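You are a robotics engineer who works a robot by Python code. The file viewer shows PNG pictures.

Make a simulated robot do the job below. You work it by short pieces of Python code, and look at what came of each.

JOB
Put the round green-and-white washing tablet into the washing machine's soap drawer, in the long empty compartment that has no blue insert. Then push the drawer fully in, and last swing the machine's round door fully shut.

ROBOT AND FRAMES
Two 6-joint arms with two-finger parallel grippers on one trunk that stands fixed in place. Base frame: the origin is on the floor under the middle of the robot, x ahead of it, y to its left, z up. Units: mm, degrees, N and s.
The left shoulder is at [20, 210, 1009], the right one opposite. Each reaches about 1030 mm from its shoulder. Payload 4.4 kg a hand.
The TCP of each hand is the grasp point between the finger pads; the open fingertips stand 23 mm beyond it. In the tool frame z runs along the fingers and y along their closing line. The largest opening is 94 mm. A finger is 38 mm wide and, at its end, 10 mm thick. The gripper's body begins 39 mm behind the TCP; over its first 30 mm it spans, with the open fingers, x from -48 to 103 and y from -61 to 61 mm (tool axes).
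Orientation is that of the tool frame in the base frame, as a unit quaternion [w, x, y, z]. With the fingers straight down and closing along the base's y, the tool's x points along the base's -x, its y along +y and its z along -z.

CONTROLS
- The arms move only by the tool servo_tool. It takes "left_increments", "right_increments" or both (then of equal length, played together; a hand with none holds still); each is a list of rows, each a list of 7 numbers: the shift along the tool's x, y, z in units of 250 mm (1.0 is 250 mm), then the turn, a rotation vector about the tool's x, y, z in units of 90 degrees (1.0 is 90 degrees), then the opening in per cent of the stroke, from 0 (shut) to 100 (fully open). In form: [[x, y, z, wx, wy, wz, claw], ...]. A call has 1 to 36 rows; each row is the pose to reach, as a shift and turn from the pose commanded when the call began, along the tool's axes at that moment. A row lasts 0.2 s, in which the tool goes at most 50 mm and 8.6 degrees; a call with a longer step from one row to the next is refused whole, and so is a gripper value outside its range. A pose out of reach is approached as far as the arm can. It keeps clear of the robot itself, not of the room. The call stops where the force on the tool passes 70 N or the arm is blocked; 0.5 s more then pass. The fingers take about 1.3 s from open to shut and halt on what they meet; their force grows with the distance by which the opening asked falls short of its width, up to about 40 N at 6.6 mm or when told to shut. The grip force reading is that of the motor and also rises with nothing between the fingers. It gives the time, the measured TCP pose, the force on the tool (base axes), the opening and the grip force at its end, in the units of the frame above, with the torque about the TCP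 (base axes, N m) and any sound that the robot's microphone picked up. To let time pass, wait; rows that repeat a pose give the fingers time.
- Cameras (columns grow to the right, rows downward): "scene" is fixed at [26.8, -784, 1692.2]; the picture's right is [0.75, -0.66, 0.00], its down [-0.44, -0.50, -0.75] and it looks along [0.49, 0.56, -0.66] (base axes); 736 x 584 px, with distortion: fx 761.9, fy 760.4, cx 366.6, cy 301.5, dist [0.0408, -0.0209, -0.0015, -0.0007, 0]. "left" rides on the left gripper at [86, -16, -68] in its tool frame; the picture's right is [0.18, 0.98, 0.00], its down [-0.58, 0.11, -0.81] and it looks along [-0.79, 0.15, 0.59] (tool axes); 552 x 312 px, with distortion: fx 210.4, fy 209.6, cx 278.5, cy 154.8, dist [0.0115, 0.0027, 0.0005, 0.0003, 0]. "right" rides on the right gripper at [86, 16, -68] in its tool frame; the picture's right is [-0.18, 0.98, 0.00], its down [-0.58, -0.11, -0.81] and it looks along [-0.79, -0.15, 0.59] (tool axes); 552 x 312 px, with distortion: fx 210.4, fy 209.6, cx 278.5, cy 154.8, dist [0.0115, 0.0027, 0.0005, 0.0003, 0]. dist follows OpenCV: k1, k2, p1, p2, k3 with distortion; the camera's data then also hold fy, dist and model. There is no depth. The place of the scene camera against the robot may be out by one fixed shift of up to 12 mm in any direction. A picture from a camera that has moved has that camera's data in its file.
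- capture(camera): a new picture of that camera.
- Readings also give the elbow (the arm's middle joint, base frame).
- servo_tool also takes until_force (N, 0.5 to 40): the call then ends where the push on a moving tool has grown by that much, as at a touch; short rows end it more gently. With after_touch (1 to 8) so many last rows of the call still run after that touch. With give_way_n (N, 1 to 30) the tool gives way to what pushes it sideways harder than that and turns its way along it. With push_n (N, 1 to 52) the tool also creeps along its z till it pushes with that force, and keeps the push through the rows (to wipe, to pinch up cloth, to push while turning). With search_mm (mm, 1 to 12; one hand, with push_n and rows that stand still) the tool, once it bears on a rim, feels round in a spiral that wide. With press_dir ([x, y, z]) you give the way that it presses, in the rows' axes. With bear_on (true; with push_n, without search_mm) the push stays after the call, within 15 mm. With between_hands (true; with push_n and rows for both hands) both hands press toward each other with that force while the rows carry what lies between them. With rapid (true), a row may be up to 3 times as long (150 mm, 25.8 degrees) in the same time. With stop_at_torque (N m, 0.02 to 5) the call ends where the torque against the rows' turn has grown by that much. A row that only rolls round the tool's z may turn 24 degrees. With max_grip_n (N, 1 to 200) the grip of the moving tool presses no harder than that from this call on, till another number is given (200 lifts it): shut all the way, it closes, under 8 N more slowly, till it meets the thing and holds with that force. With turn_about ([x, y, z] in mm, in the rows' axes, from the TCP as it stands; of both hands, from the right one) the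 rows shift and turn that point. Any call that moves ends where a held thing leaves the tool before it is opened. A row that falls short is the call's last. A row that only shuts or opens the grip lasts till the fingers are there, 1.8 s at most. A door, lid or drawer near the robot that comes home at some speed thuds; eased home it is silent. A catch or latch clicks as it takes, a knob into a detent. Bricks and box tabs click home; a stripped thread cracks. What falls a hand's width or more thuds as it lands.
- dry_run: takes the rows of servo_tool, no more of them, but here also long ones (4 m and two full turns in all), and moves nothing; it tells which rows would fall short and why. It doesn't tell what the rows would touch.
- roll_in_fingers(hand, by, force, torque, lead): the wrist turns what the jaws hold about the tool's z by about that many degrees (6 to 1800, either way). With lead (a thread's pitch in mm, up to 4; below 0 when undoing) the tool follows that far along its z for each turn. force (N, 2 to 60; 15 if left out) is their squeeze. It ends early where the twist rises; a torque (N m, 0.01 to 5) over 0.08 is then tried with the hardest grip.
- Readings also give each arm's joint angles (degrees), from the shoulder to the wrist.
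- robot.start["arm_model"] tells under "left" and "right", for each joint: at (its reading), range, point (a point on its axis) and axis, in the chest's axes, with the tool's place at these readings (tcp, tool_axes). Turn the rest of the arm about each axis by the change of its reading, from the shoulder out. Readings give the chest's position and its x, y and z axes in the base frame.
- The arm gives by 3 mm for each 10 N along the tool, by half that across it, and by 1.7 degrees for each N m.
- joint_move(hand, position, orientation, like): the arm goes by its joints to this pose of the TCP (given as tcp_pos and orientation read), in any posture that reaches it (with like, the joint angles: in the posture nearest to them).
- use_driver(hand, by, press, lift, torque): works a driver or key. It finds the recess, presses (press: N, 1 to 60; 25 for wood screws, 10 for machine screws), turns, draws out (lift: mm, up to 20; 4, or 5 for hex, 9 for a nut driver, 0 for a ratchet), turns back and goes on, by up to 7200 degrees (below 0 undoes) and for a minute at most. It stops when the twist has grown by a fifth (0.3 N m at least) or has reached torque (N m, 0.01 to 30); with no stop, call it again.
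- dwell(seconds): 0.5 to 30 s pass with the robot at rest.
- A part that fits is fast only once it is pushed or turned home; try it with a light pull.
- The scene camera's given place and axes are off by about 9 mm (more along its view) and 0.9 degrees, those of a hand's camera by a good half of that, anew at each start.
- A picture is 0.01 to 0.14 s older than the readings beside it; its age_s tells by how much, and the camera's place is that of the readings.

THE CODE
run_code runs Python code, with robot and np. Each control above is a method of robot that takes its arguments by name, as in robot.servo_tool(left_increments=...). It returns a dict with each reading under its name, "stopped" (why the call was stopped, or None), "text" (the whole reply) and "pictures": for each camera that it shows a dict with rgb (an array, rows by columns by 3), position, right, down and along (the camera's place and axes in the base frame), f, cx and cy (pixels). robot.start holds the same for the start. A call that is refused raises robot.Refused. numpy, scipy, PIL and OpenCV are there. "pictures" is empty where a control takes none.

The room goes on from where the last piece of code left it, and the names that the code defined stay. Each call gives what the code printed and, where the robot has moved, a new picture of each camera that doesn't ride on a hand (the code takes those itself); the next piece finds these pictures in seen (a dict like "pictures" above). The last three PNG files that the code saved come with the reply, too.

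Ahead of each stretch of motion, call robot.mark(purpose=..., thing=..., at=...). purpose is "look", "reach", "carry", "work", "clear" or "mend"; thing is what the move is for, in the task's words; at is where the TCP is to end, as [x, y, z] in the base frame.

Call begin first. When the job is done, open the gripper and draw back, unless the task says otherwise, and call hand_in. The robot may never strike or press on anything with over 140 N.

Request:
begin()

```text
The code runs in /workdir/runs/start0.
t: 0.0
left_tcp_pos: [654.7, 284.4, 1111.0]
left_orientation: [0.0, -0.001, 1.0, 0.0]
left_contact_force: [0.4, 0.1, 0.4]
left_ft_torque: [0.0, 0.0, 0.01]
left_width: 93.8
left_grip_force: 0.1
left_joint angles: [-8.2, 29.8, 0.0, 85.6, -21.3, 69.0, 16.7]
left_elbow: [286.7, 305.2, 1383.4]
right_tcp_pos: [583.2, -270.8, 1114.4]
right_orientation: [0.0, 0.0, 1.0, 0.001]
right_contact_force: [-0.3, 0.3, -0.6]
right_ft_torque: [0.0, 0.02, -0.02]
right_width: 93.7
right_grip_force: 0.0
right_joint angles: [-10.7, 21.4, 0.0, 99.6, -21.9, 64.5, 21.2]
right_elbow: [227.2, -316.3, 1415.7]
chest position: [-0.5, 0.3, 1008.9]
chest axes: [[1.0, 0.0, 0.0], [0.0, 1.0, 0.0], [0.0, 0.0, 1.0]]
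at 0 s; pictures: scene
```

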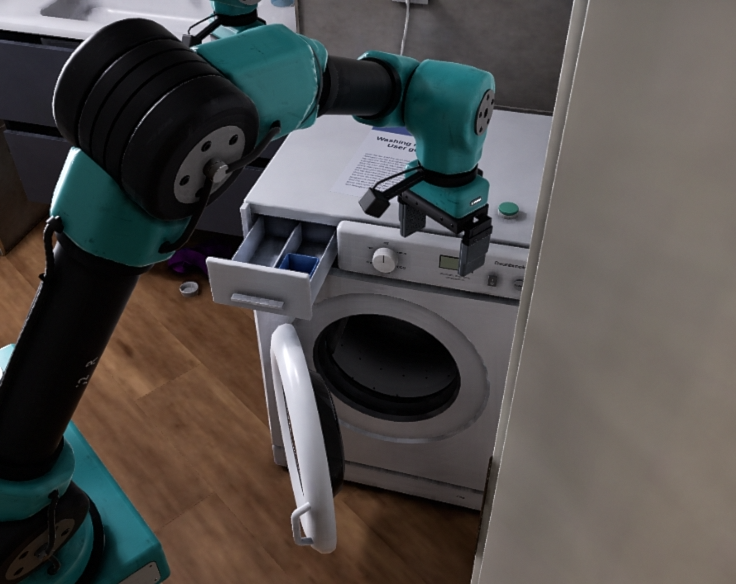

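```python
from PIL import Image
import cv2, json
print(robot.start.keys())
print(robot.start['arm_model'])
P={}
for c in ['scene','left','right']:
    r=robot.capture(camera=c)
    p=r['pictures'][c]
    P[c]=p
    print({k:v for k,v in p.items() if k!='rgb'})
    im=Image.fromarray(p['rgb'])
    im.resize((im.width*2,im.height*2),Image.LANCZOS).save(f'{c}0.png')
```

```text
dict_keys(['stopped', 'text', 't', 'left_tcp_pos', 'left_orientation', 'left_contact_force', 'left_ft_torque', 'left_width', 'left_grip_force', 'left_joint angles', 'left_elbow', 'right_tcp_pos', 'right_orientation', 'right_contact_force', 'right_ft_torque', 'right_width', 'right_grip_force', 'right_joint angles', 'right_elbow', 'chest position', 'chest axes', 'pictures', 'arm_model'])
{'left': {'at': [-8.25, 29.77, 0.0, 85.56, -21.29, 69.03, 16.69], 'range': [[-129.0, 129.0], [-84.0, 118.0], [0.0, 0.0], [2.0, 147.0], [-164.0, 164.0], [-115.0, 115.0], [-172.0, 172.0]], 'point': [[20.0, 148.4, -167.7], [20.0, 209.6, 0.0], [88.9, 242.0, 117.8], [285.0, 305.7, 375.3], [408.4, 284.2, 368.6], [654.0, 284.3, 278.6], [654.1, 284.2, 208.6]], 'axis': [[0.0, 0.3429, 0.9394], [0.1435, 0.9297, -0.3394], [0.0, 0.0, 0.0], [0.1435, 0.9297, -0.3394], [-0.8945, 0.2685, 0.3574], [0.2874, 0.9578, -0.0003], [-0.0004, 0.0004, 1.0]], 'slides': [False, False, False, False, False, False, False], 'tcp': [654.1, 284.2, 101.6], 'tool_axes': [[-1.0, 0.0002, -0.0004], [0.0002, 1.0, -0.0004], [0.0004, -0.0004, -1.0]]}, 'right': {'at': [-10.71, 21.45, 0.0, 99.59, -21.91, 64.55, 21.19], 'range': [[-129.0, 129.0], [-84.0, 118.0], [0.0, 0.0], [2.0, 147.0], [-164.0, 164.0], [-115.0, 115.0], [-172.0, 172.0]], 'point': [[20.0, -148.4, -167.7], [20.0, -209.6, 0.0], [70.4, -245.4, 125.9], [225.5, -317.2, 408.1], [346.1, -286.9, 391.5], [583.7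, -270.5, 283.2], [583.7, -270.5, 213.2]], 'axis': [[0.0, 0.3429, -0.9394], [-0.1858, 0.923, 0.3369], [0.0, 0.0, 0.0], [-0.1858, 0.923, 0.3369], [0.8419, 0.3264, -0.4298], [-0.3615, 0.9324, 0.0], [0.0, 0.0, -1.0]], 'slides': [False, False, False, False, False, False, False], 'tcp': [583.7, -270.5, 106.2], 'tool_axes': [[-1.0, -0.0001, 0.0], [-0.0001, 1.0, 0.0], [0.0, 0.0, -1.0]]}}
{'position': array([  26.8, -784. , 1692.2]), 'right': array([ 0.7519, -0.6593,  0.    ]), 'down': array([-0.4379, -0.4994, -0.7475]), 'along': array([ 0.4928,  0.5621, -0.6642]), 'f': 761.9, 'cx': 366.6, 'cy': 301.5, 'fy': 760.4, 'dist': array([ 0.0408, -0.0209, -0.0015, -0.0007,  0.    ]), 'model': 'radial', 'age_s': 0.018}
{'position': array([ 568. ,  268.1, 1178.9]), 'right': array([-1.842e-01,  9.829e-01,  2.000e-04]), 'down': array([0.5813, 0.1087, 0.8064]), 'along': array([ 0.7926,  0.1486, -0.5915]), 'f': 210.4, 'cx': 278.5, 'cy': 154.8, 'fy': 209.6, 'dist': array([0.0115, 0.0027, 0.0005, 0.0003, 0.    ]), 'model': 'radial', 'age_s': 0.025}
{'position': array([ 497.3, -254.6, 1183.7]), 'right': array([1.838e-01, 9.829e-01, 4.000e-04]), 'down': array([ 0.5816, -0.1091,  0.8061]), 'along': array([ 0.7924, -0.148 , -0.5918]), 'f': 210.4, 'cx': 278.5, 'cy': 154.8, 'fy': 209.6, 'dist': array([0.0115, 0.0027, 0.0005, 0.0003, 0.    ]), 'model': 'radial', 'age_s': 0.025}
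at 0 s; pictures: scene0.png, left0.png, right0.png
```

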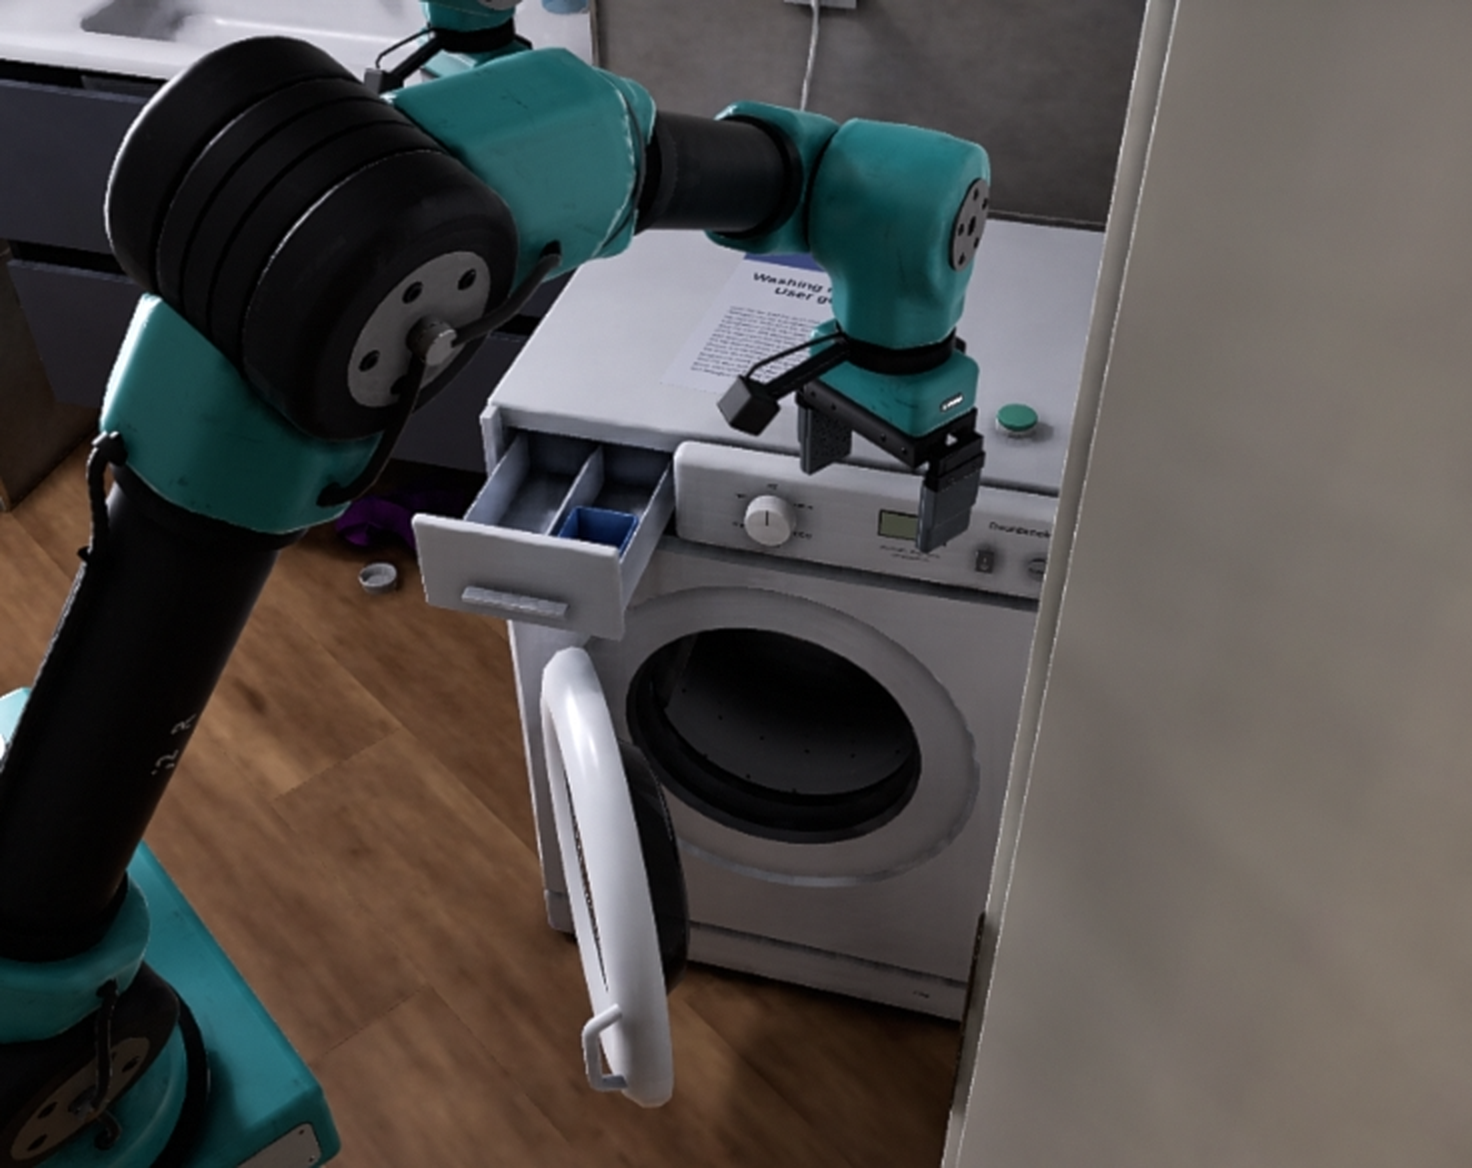

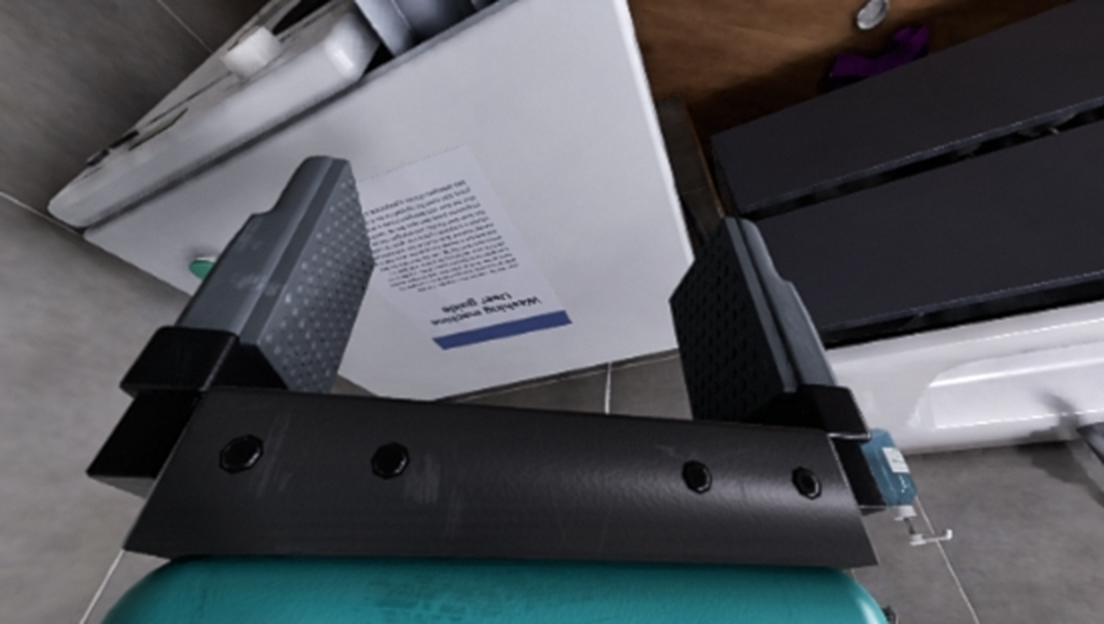

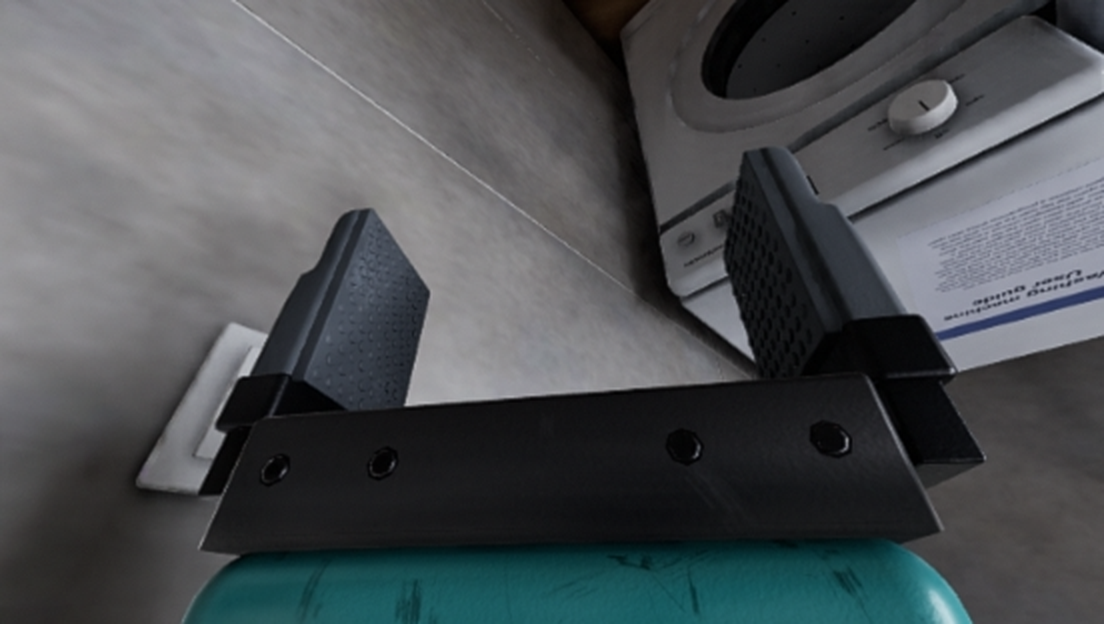

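```python
def K(p): return np.array([[p['f'],0,p['cx']],[0,p['fy'],p['cy']],[0,0,1.]])
def Rm(p): return np.array([p['right'],p['down'],p['along']],float)
def ray(p,uv):
    n=cv2.undistortPoints(np.array([[uv]],float),K(p),np.array(p['dist'],float))[0,0]
    d=Rm(p).T@np.array([n[0],n[1],1.]); return np.array(p['position'],float),d/np.linalg.norm(d)
def proj(p,X):
    X=np.atleast_2d(np.array(X,float)); c=(X-p['position'])@Rm(p).T
    uv,_=cv2.projectPoints(c,np.zeros(3),np.zeros(3),K(p),np.array(p['dist'],float)); return uv[:,0,:]
def tri(obs):
    A=np.zeros((3,3));b=np.zeros(3)
    rs=[ray(p,uv) for p,uv in obs]
    for o,d in rs:
        M=np.eye(3)-np.outer(d,d);A+=M;b+=M@o
    X=np.linalg.solve(A,b)
    return X,[round(float(np.linalg.norm(np.cross(X-o,d))),1) for o,d in rs]
def hit(p,uv,z,ax=2):
    o,d=ray(p,uv); return o+d*(z-o[ax])/d[ax]
from PIL import ImageDraw
def crop(p,box,s,name,pts=None,gain=1.0,grid=10):
    a=p['rgb'].astype(float)
    if gain!=1: a=255*(a/255)**(1/gain)
    im=Image.fromarray(a.clip(0,255).astype(np.uint8)).crop(box); im=im.resize((im.width*s,im.height*s),Image.BICUBIC)
    d=ImageDraw.Draw(im)
    for x in range(-(-box[0]//grid)*grid,box[2],grid):
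        X=(x-box[0]+.5)*s; d.line([X,0,X,8],fill=(255,255,0)); d.text((X+1,8),str(x),fill=(255,255,0))
    for y in range(-(-box[1]//grid)*grid,box[3],grid):
        Y=(y-box[1]+.5)*s; d.line([0,Y,8,Y],fill=(255,255,0)); d.text((10,Y-5),str(y),fill=(255,255,0))
    if pts is not None:
        for u,v in pts:
            X=(u-box[0]+.5)*s;Y=(v-box[1]+.5)*s; d.ellipse([X-2,Y-2,X+2,Y+2],outline=(255,0,0))
    im.save(name)
np.set_printoptions(precision=1,suppress=True)
crop(P['scene'],(195,185,355,335),7,'a.png')
crop(P['scene'],(330,100,560,320),5,'b.png')
crop(P['left'],(0,0,380,220),4,'c.png')
print(tri([(P['scene'],(508,208)),(P['left'],(101,133))]))
print(tri([(P['scene'],(384,260)),(P['right'],(461,52))]))
```

```text
(array([1005.5,  -63.9,  860.1]), [11.5, 11.5])
(array([687.8, -57.6, 913.1]), [10.5, 10.5])
at 0 s; pictures: a.png, b.png, c.png
```

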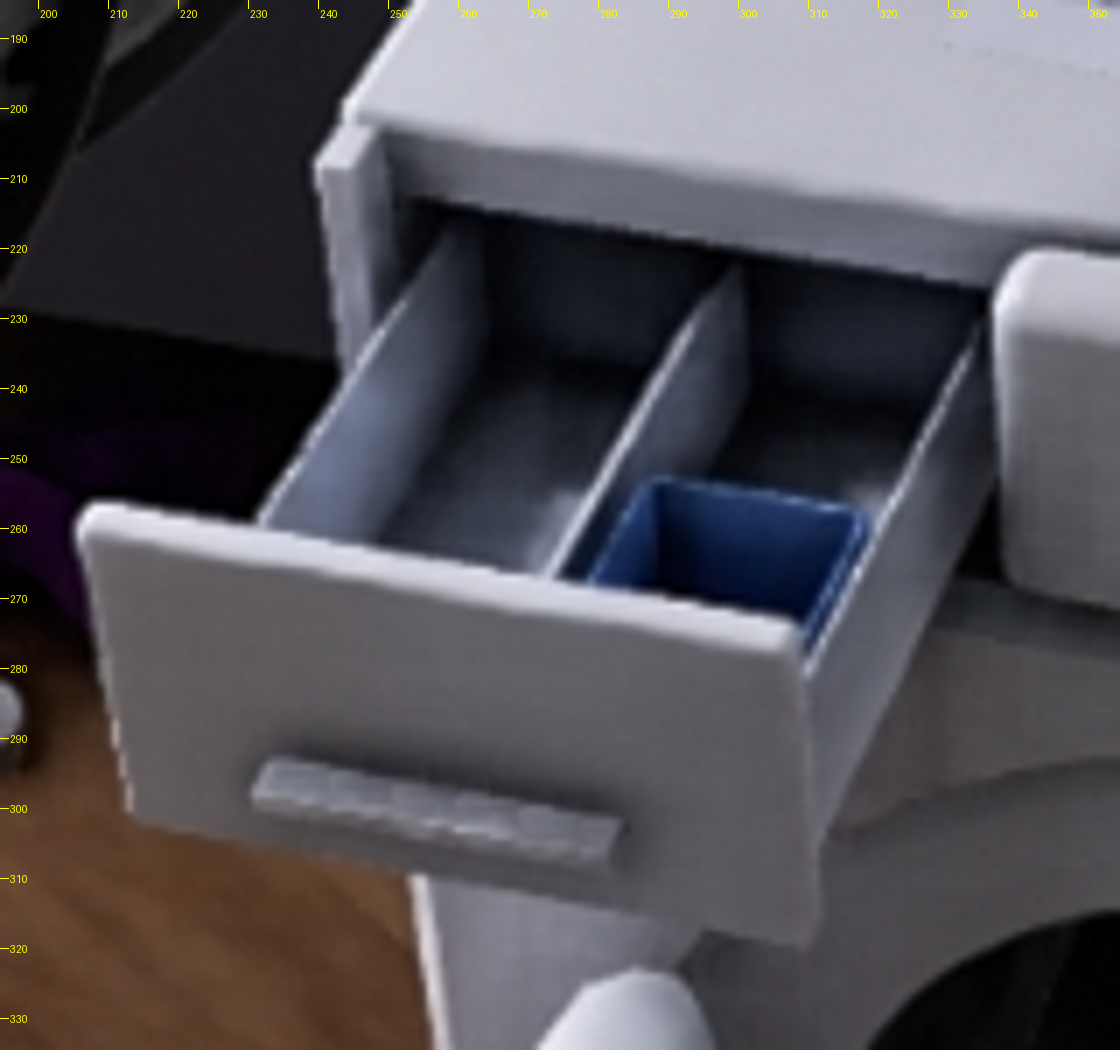

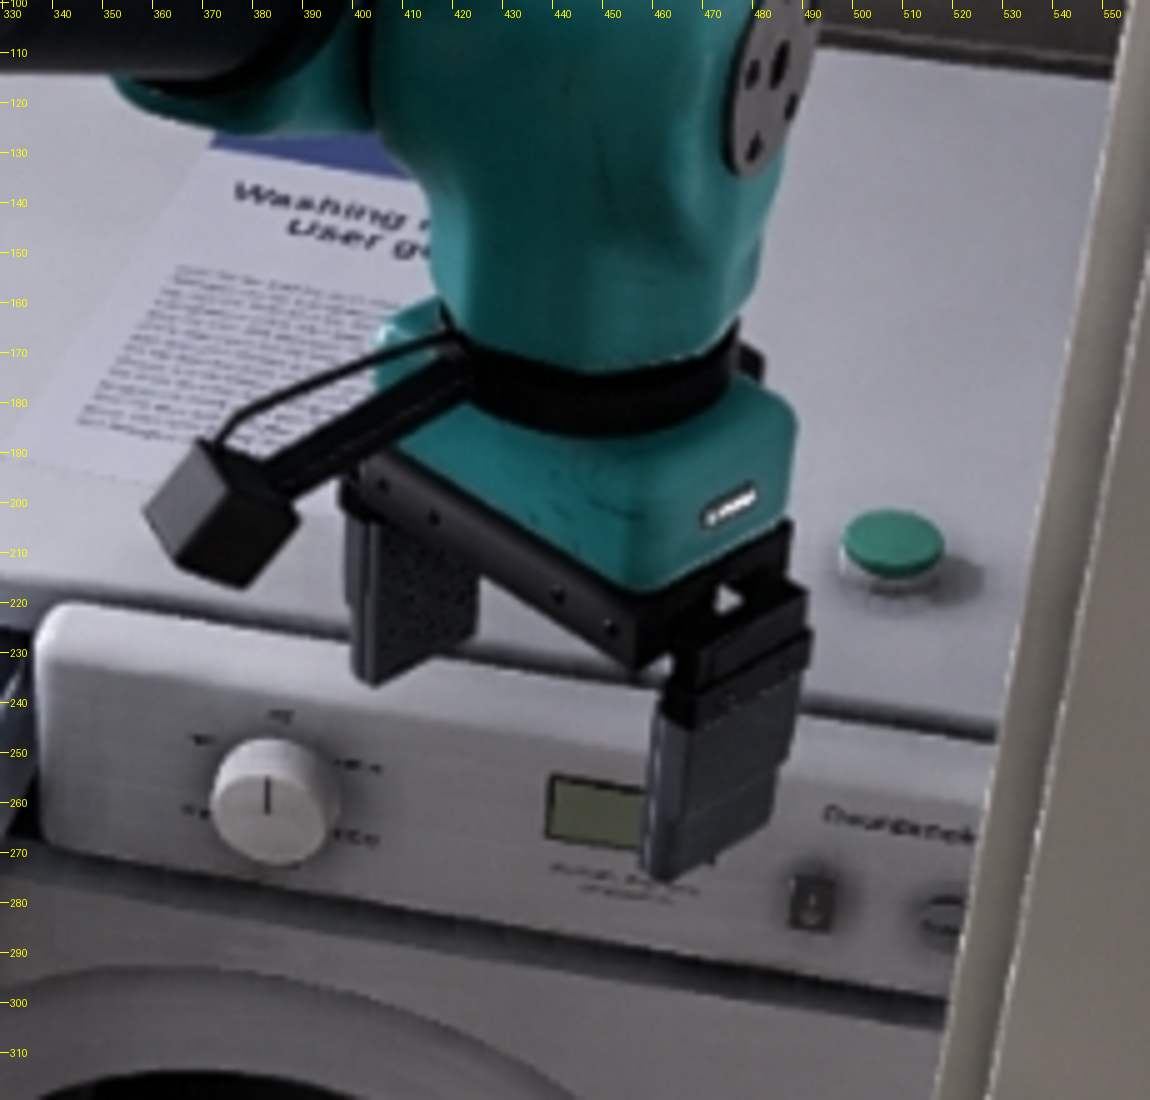

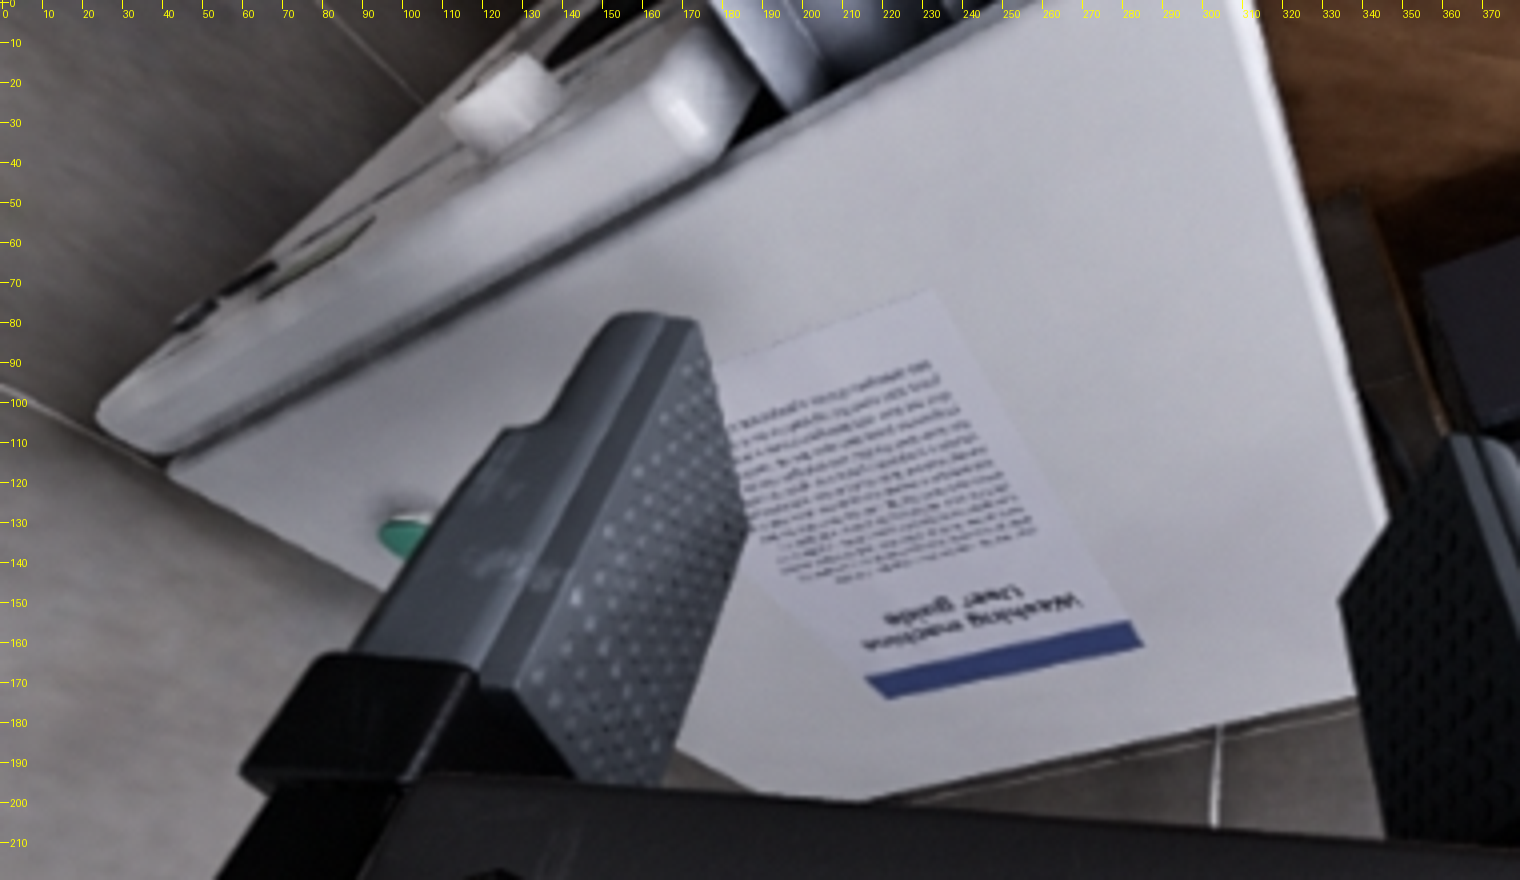

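```python
crop(P['right'],(300,0,552,200),5,'a.png',gain=1.4)
crop(P['scene'],(240,290,530,570),4,'b.png',gain=1.4)
crop(P['left'],(280,0,552,300),4,'c.png',gain=1.4)
```

```text
at 0 s; pictures: a.png, b.png, c.png
```

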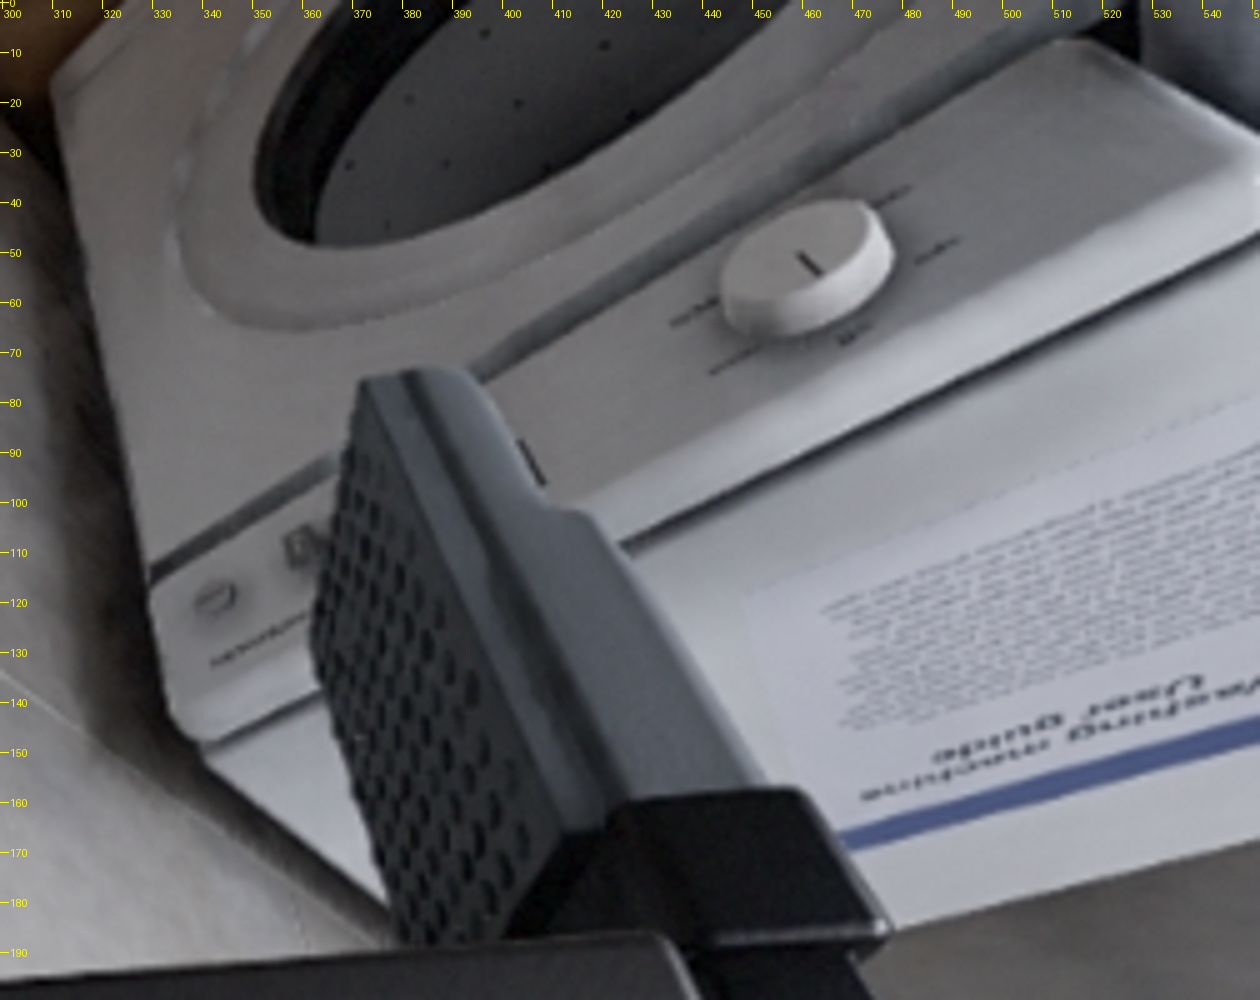

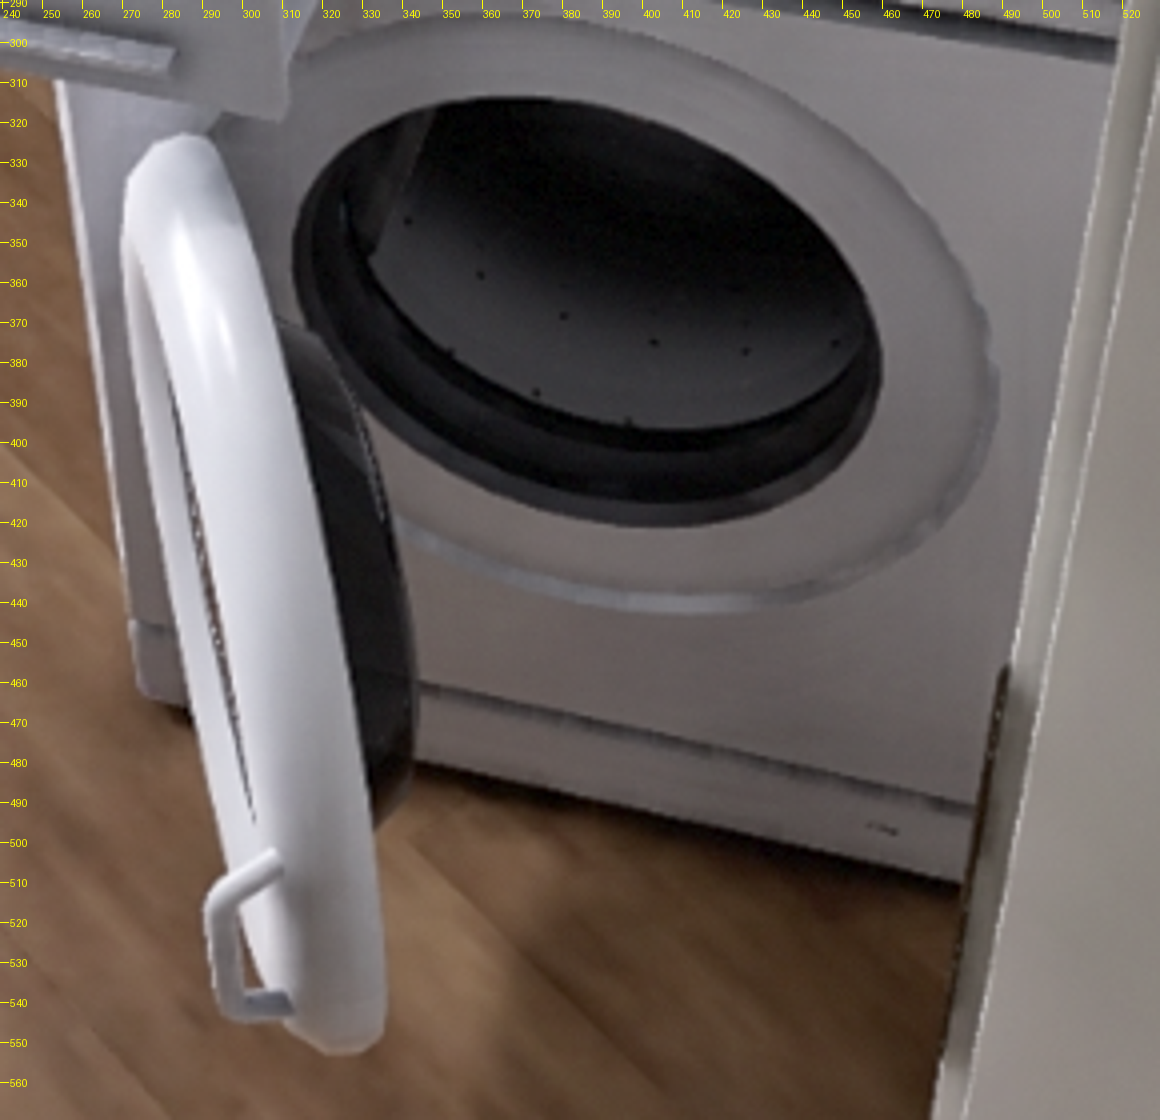

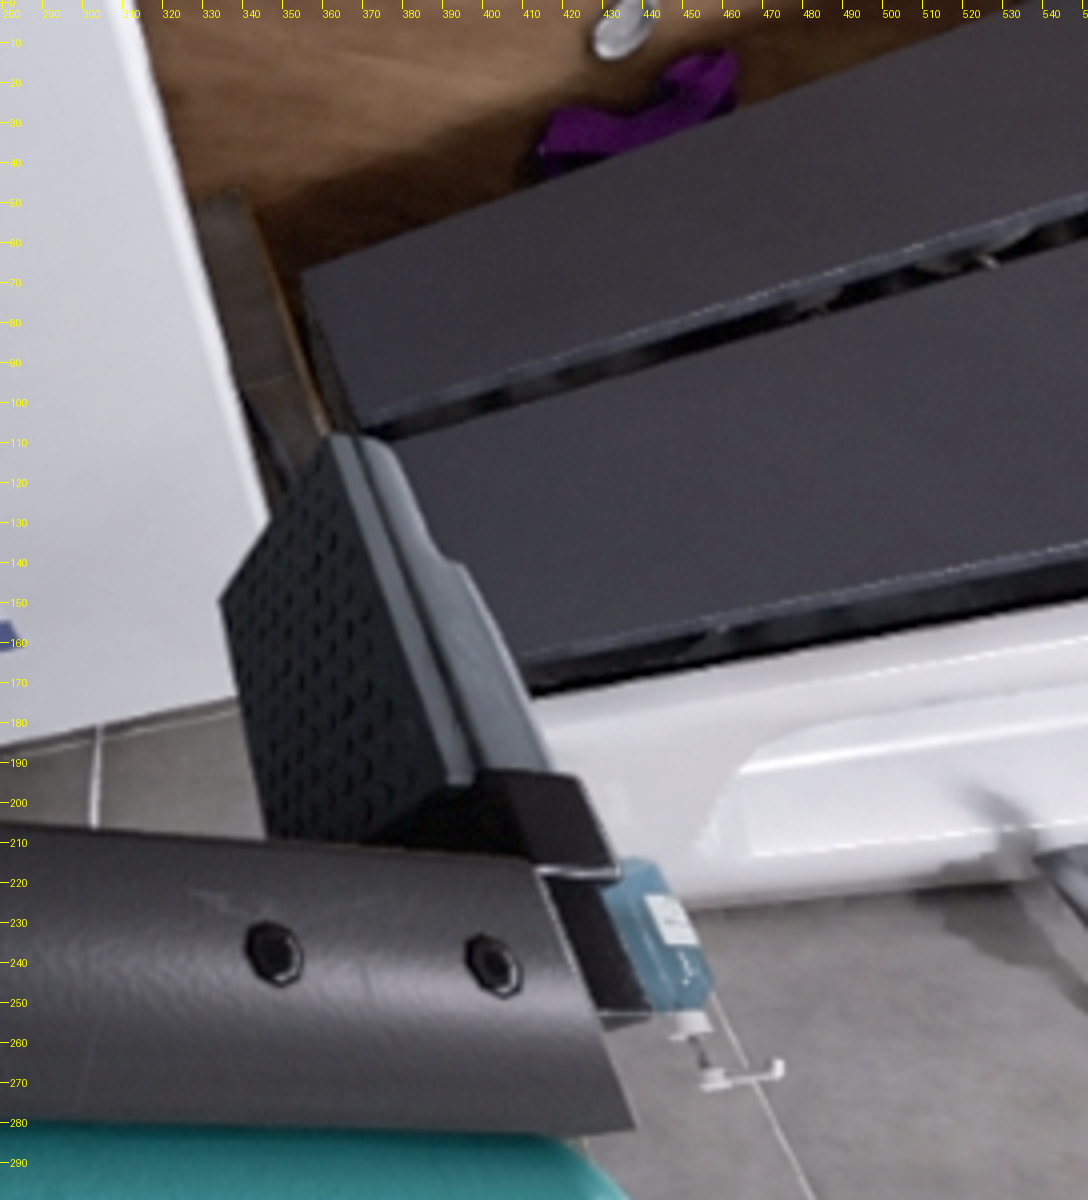

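```python
from scipy.spatial.transform import Rotation as Rot
from scipy.optimize import least_squares
def q2R(q): return Rot.from_quat([q[1],q[2],q[3],q[0]]).as_matrix()
def R2q(R):
    q=Rot.from_matrix(R).as_quat(); return [q[3],q[0],q[1],q[2]]
S=robot.start
tR=np.array(S['right_tcp_pos']);RR=q2R(S['right_orientation'])
tL=np.array(S['left_tcp_pos']);RL=q2R(S['left_orientation'])
for X in [(19,47,23),(-19,47,23),(19,-47,23),(-19,-47,23),(19,-57,23)]:
    print(X,'scene',proj(P['scene'],tR+RR@X),'right',proj(P['right'],tR+RR@X),'left',proj(P['left'],tL+RL@X))
obs={
'tab':{'scene':(508.1,207.5),'left':(101.7,134)},
'blue':{'scene':(371.7,129.1),'left':(282,154.8)},
'W':{'scene':(376.7,137.1),'left':(269.8,149.8)},
'U':{'scene':(387,144.7),'left':(255,147),'right':(540,136)},
'me':{'left':(215.3,160.8),'right':(471.9,158.9)},
'ge':{'left':(220.5,154.5),'right':(485.9,151.1)},
'tfr':{'left':(41.5,117),'right':(340.5,151.5)},
'start':{'scene':(518.5,283),'right':(342.5,119),'left':(48,78)},
'sw':{'scene':(491.9,280.1),'right':(360,109),'left':(61.5,69)},
'knob':{'scene':(383.2,262),'right':(459.5,50.3),'left':(120,21)},
'cap':{'scene':(188.7,288),'left':(434.8,7)},
'pc':{'scene':(329.5,191),'left':(232,71.8)},
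}
for k,o in obs.items(): print(k,tri([(P[c],uv) for c,uv in o.items()]))
```

```text
(19, 47, 23) scene [[393.6 250.1]] right [[365.8  75.6]] left [[368.4 106. ]]
(-19, 47, 23) scene [[415.  238.4]] right [[357.  128.5]] left [[339.9 147.6]]
(19, -47, 23) scene [[446.2 285.9]] right [[188.7 103.3]] left [[190.9  78.8]]
(-19, -47, 23) scene [[467.7 272.8]] right [[217.2 145.4]] left [[199.9 130.9]]
(19, -57, 23) scene [[452.1 289.9]] right [[172.3 105.9]] left [[169.1  75.3]]
tab (array([1007.3,  -62.9,  860.7]), [10.9, 10.9])
blue (array([1046.4,  367.5,  833.1]), [10.1, 10.1])
W (array([1026.6,  329.2,  836.2]), [10.6, 10.6])
U (array([1007.6,  287.9,  842.3]), [16.4, 6.8, 11.2])
me (array([1072.3,  184.4,  844.7]), [2.1, 2.1])
ge (array([1038.1,  199.8,  845.3]), [2.3, 2.3])
tfr (array([ 977.8, -172.9,  839.2]), [1.9, 1.9])
start (array([ 927.3, -162.7,  780. ]), [15.5, 11.3, 4.6])
sw (array([ 898.5, -122.6,  779.7]), [15.1, 10.8, 4.8])
knob (array([770.2,  37. , 794.7]), [16.2, 10.8, 5.5])
cap (array([ 817.3, 1007. ,   91.7]), [13.2, 13.2])
pc (array([802.3, 224.7, 846.3]), [11.7, 11.7])
at 0 s; pictures: none, as the robot has not moved
```

```python
crop(P['scene'],(390,190,500,290),10,'a.png',gain=1.8)
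crop(P['right'],(140,60,420,220),5,'b.png',gain=1.6)
crop(P['left'],(140,60,420,220),5,'c.png',gain=1.6)
```

```text
at 0 s; pictures: a.png, b.png, c.png
```

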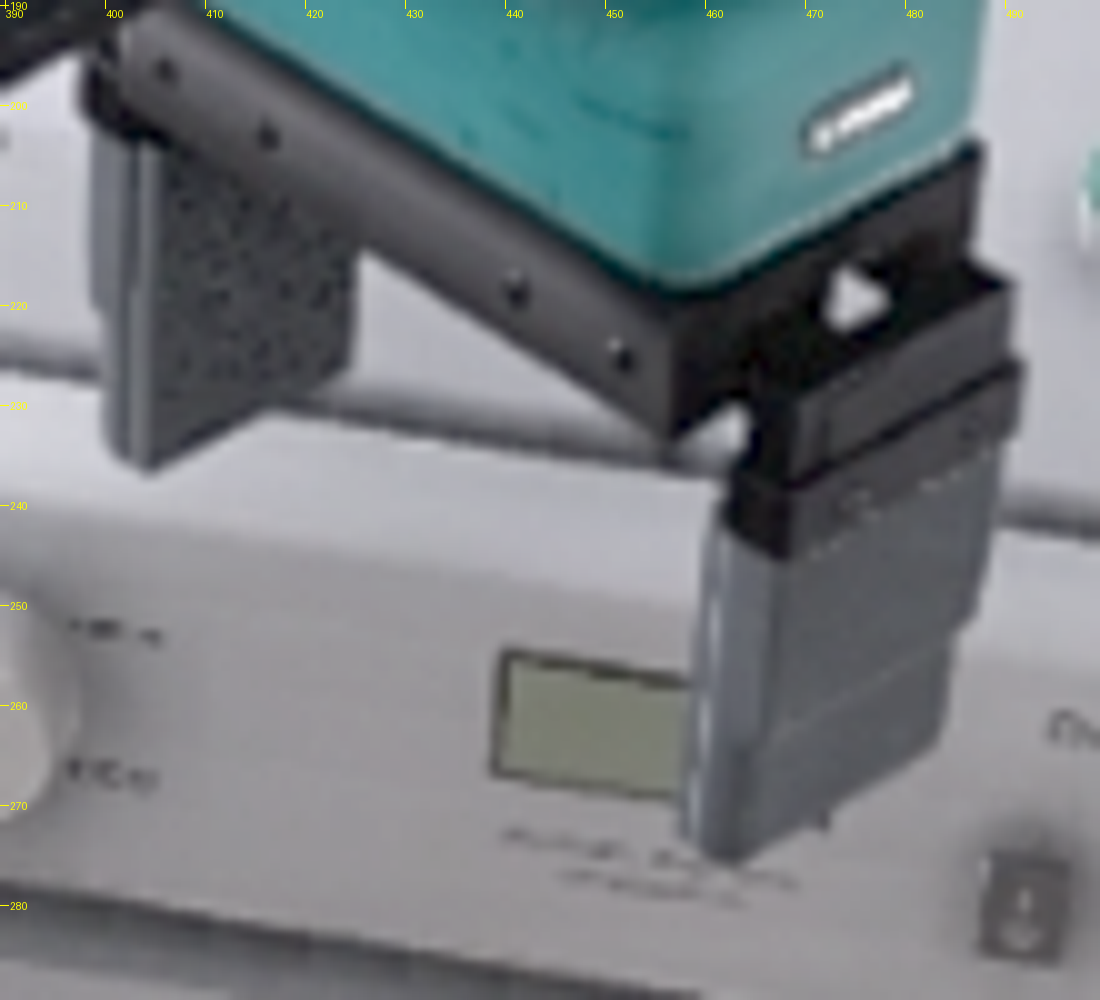

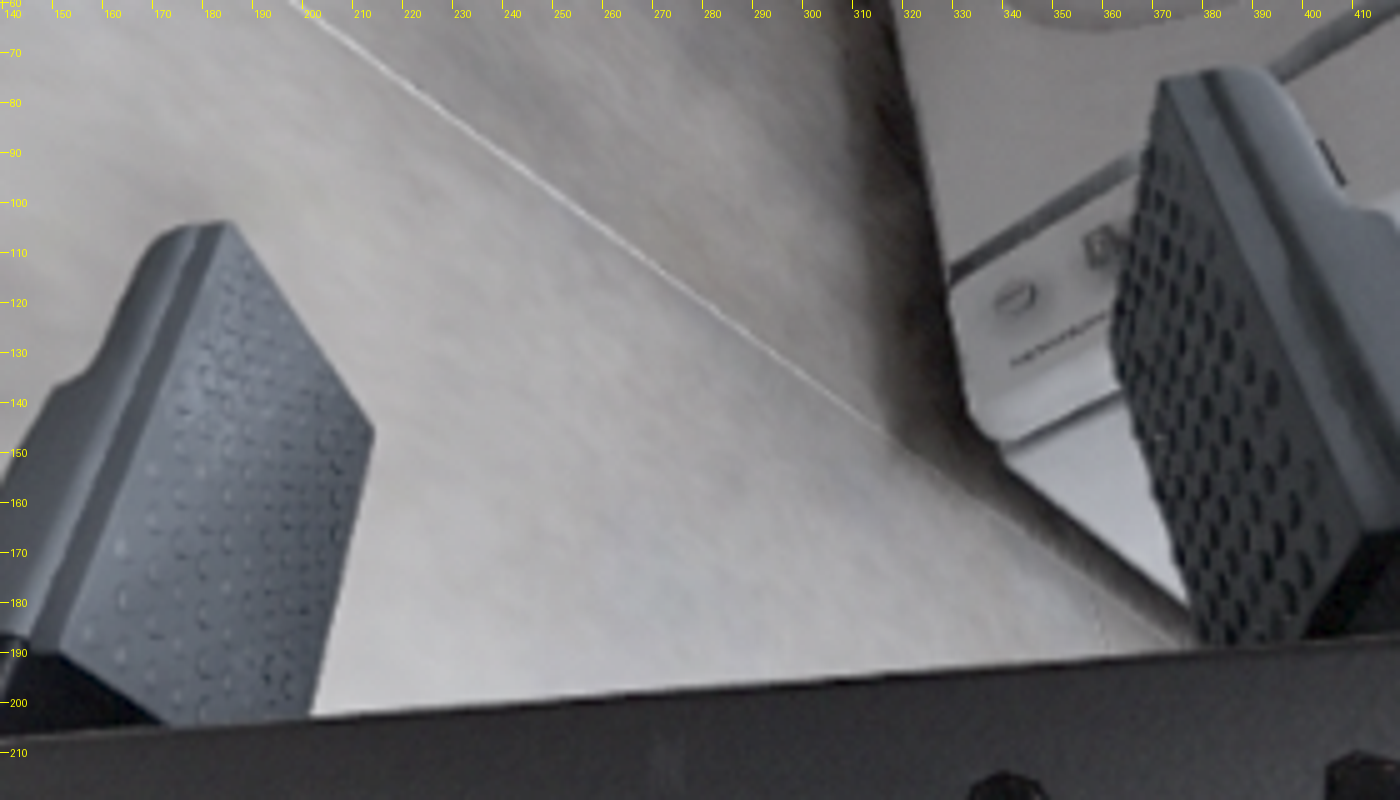

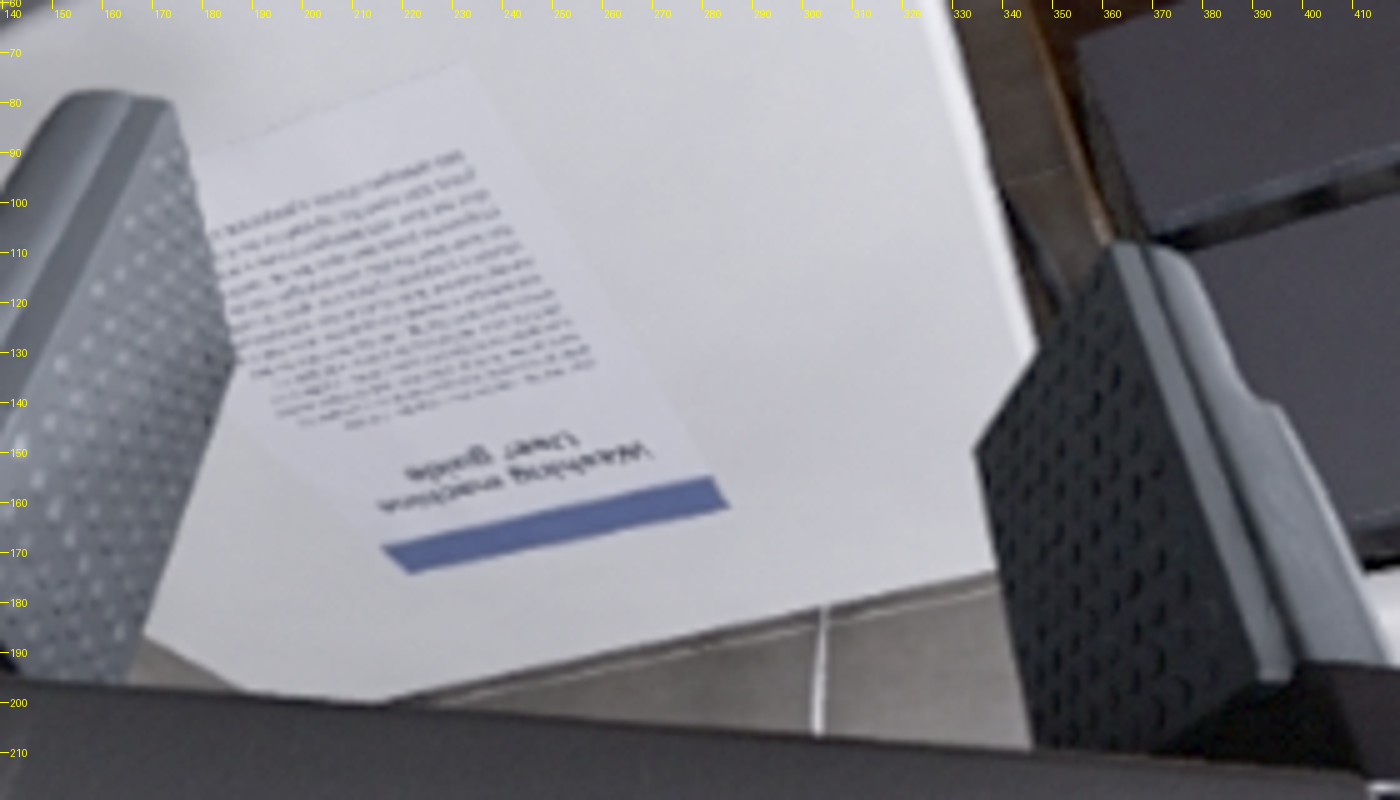

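```python
def corr(p,e):
    q=dict(p); R=Rm(p); 
    U,_,Vt=np.linalg.svd(R);R=U@Vt
    q['position']=np.array(p['position'],float)+R.T@e[:3]
    R2=Rot.from_rotvec(np.radians(e[3:])).as_matrix()@R
    q['right'],q['down'],q['along']=R2; return q
V={'scene':('scene',P['scene']),'left':('left',P['left']),'right':('right',P['right'])}
h=lambda u,v:(u/2-.5,v/2-.5)
# tool features: view, (t,R), name, uv
TF=[('right',(tR,RR),n,uv) for n,uv in dict(A=(371.5,75.3),B=(361.3,128),C=(185.7,103.7),D=(214.3,145.7),s1=h(275,467),s2=h(382,463),s3=h(684,446),s4=h(831,438)).items()]
TF+=[('left',(tL,RL),n,uv) for n,uv in dict(A=(362,107.7),B=(334.3,149),C=(173.8,79.5),D=(186.8,131.5),s1=h(241,453),s2=h(390,460),s3=h(697,477),s4=h(806,483)).items()]
TF+=[('scene',(tR,RR),n,uv) for n,uv in dict(A=(404.7,236.8),B=(424.7,226),C=(458,273),s4=(406,196.3),s3=(416.2,203),s2=(441,218.6),s1=(451.6,225.2)).items()]
ontop=['blue','W','U','me','ge','pc']
def BA(verbose=True):
    names=list(obs)
    X0=np.concatenate([tri([(V[c][1],uv) for c,uv in obs[k].items()])[0] for k in names])
    g0=np.array([19,47,23,30,40,22,-45,845.])
    def unpack(x):
        return dict(scene=x[:6],left=x[6:12],right=x[12:18]),x[18:26],dict(zip(names,x[26:].reshape(-1,3)))
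    def res(x,lab=None):
        E,g,X=unpack(x); r=[]
        C={k:corr(p,E[c]) for k,(c,p) in V.items()}
        F=dict(A=(g[0],g[1],g[2]),B=(-g[0],g[1],g[2]),C=(g[0],-g[1],g[2]),D=(-g[0],-g[1],g[2]),s1=(g[3],-g[4],g[6]),s2=(g[3],-g[5],g[6]),s3=(g[3],g[5],g[6]),s4=(g[3],g[4],g[6]))
        for v,(t,R),n,uv in TF:
            d=proj(C[v],t+R@np.array(F[n]))[0]-uv; r+=list(d/0.8)
            if lab is not None: lab.append((v,n,d))
        for k in names:
            for v,uv in obs[k].items():
                d=proj(C[v],X[k])[0]-uv; r+=list(d/0.8)
                if lab is not None: lab.append((v,k,d))
            if k in ontop: r.append((X[k][2]-g[7])/0.5)
        r.append((X['cap'][2]-15)/10)
        r+=list(E['scene']/[8,8,10,.7,.7,.7])+list(E['left']/[3,3,3,.4,.4,.4])+list(E['right']/[3,3,3,.4,.4,.4])
        r+=list((g[:3]-g0[:3])/[1,.5,.7])
        return np.array(r)
    s=least_squares(res,np.concatenate([np.zeros(18),g0,X0]),loss='soft_l1',f_scale=2)
    E,g,X=unpack(s.x); lab=[];res(s.x,lab)
    if verbose:
        for k in E: print(k,np.round(E[k],2).tolist())
        print(g)
        for k in X: print(k,X[k])
        print([(v,k,np.round(d,1).tolist()) for v,k,d in lab if np.linalg.norm(d)>1.2])
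    return E,g,X
E,g,X=BA()
C={k:corr(p,E[c]) for k,(c,p) in V.items()}
```

```text
scene [-2.49, 13.36, -6.05, 0.17, 0.65, 0.12]
left [5.7, -0.64, 3.98, -0.25, 0.02, -0.09]
right [-0.45, -0.67, 4.1, 0.1, -0.01, 0.11]
[ 18.3  47.6  22.7  25.9  39.1  21.5 -47.9 835.6]
tab [997.3 -54.6 851.4]
blue [1020.1  366.9  835.5]
W [1004.4  331.7  835.6]
U [1000.2  292.4  835.6]
me [1081.3  189.1  835.6]
ge [1047.2  204.9  835.7]
tfr [ 983.9 -172.9  831.8]
start [ 923.5 -158.9  771.5]
sw [ 895.  -119.   770.3]
knob [767.6  42.2 782.8]
cap [ 819.9 1071.8   17.7]
pc [793.  232.7 835.6]
[]
at 0 s; pictures: none, as the robot has not moved
```

```python
zt=g[7]
sc=C['scene']
for uv in [(243.8,200),(340,216),(490,238.5),(528,244),(253,186),(290,135),(495,109),(550,115)]: print('top',uv,hit(sc,uv,zt))
for uv in [(41.5,117),(180,42),(255,0),(306,0),(343,125),(95,146),(190,198),(220,199),(338,173)]: print('topL',uv,hit(C['left'],uv,zt))
for uv in [(340.5,151.5),(377,181),(425,111),(550,48)]: print('topR',uv,hit(C['right'],uv,zt))
```

```text
top (243.8, 200) [646.  319.  835.6]
top (340, 216) [754.6 152.8 835.6]
top (490, 238.5) [917.4 -84.4 835.6]
top (528, 244) [ 957.  -141.2  835.6]
top (253, 186) [688.  348.4 835.6]
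top (290, 135) [865.7 463.9 835.6]
top (495, 109) [1294.4  245.8  835.6]
top (550, 115) [1366.4  143.   835.6]
topL (41.5, 117) [ 979.  -167.7  835.6]
topL (180, 42) [756.2 152.2 835.6]
topL (255, 0) [679.1 262.5 835.6]
topL (306, 0) [666.5 330.6 835.6]
topL (343, 125) [882.4 482.4 835.6]
topL (95, 146) [1069.  -107.5  835.6]
topL (190, 198) [1350.6   82.4  835.6]
topL (220, 199) [1339.9  192.4  835.6]
topL (338, 173) [1081.5  556.2  835.6]
topR (340.5, 151.5) [ 979.4 -173.8  835.6]
topR (377, 181) [1169.4  -46.3  835.6]
topR (425, 111) [863.5  -3.6 835.6]
topR (550, 48) [755.7 139.9 835.6]
at 0 s; pictures: none, as the robot has not moved
```

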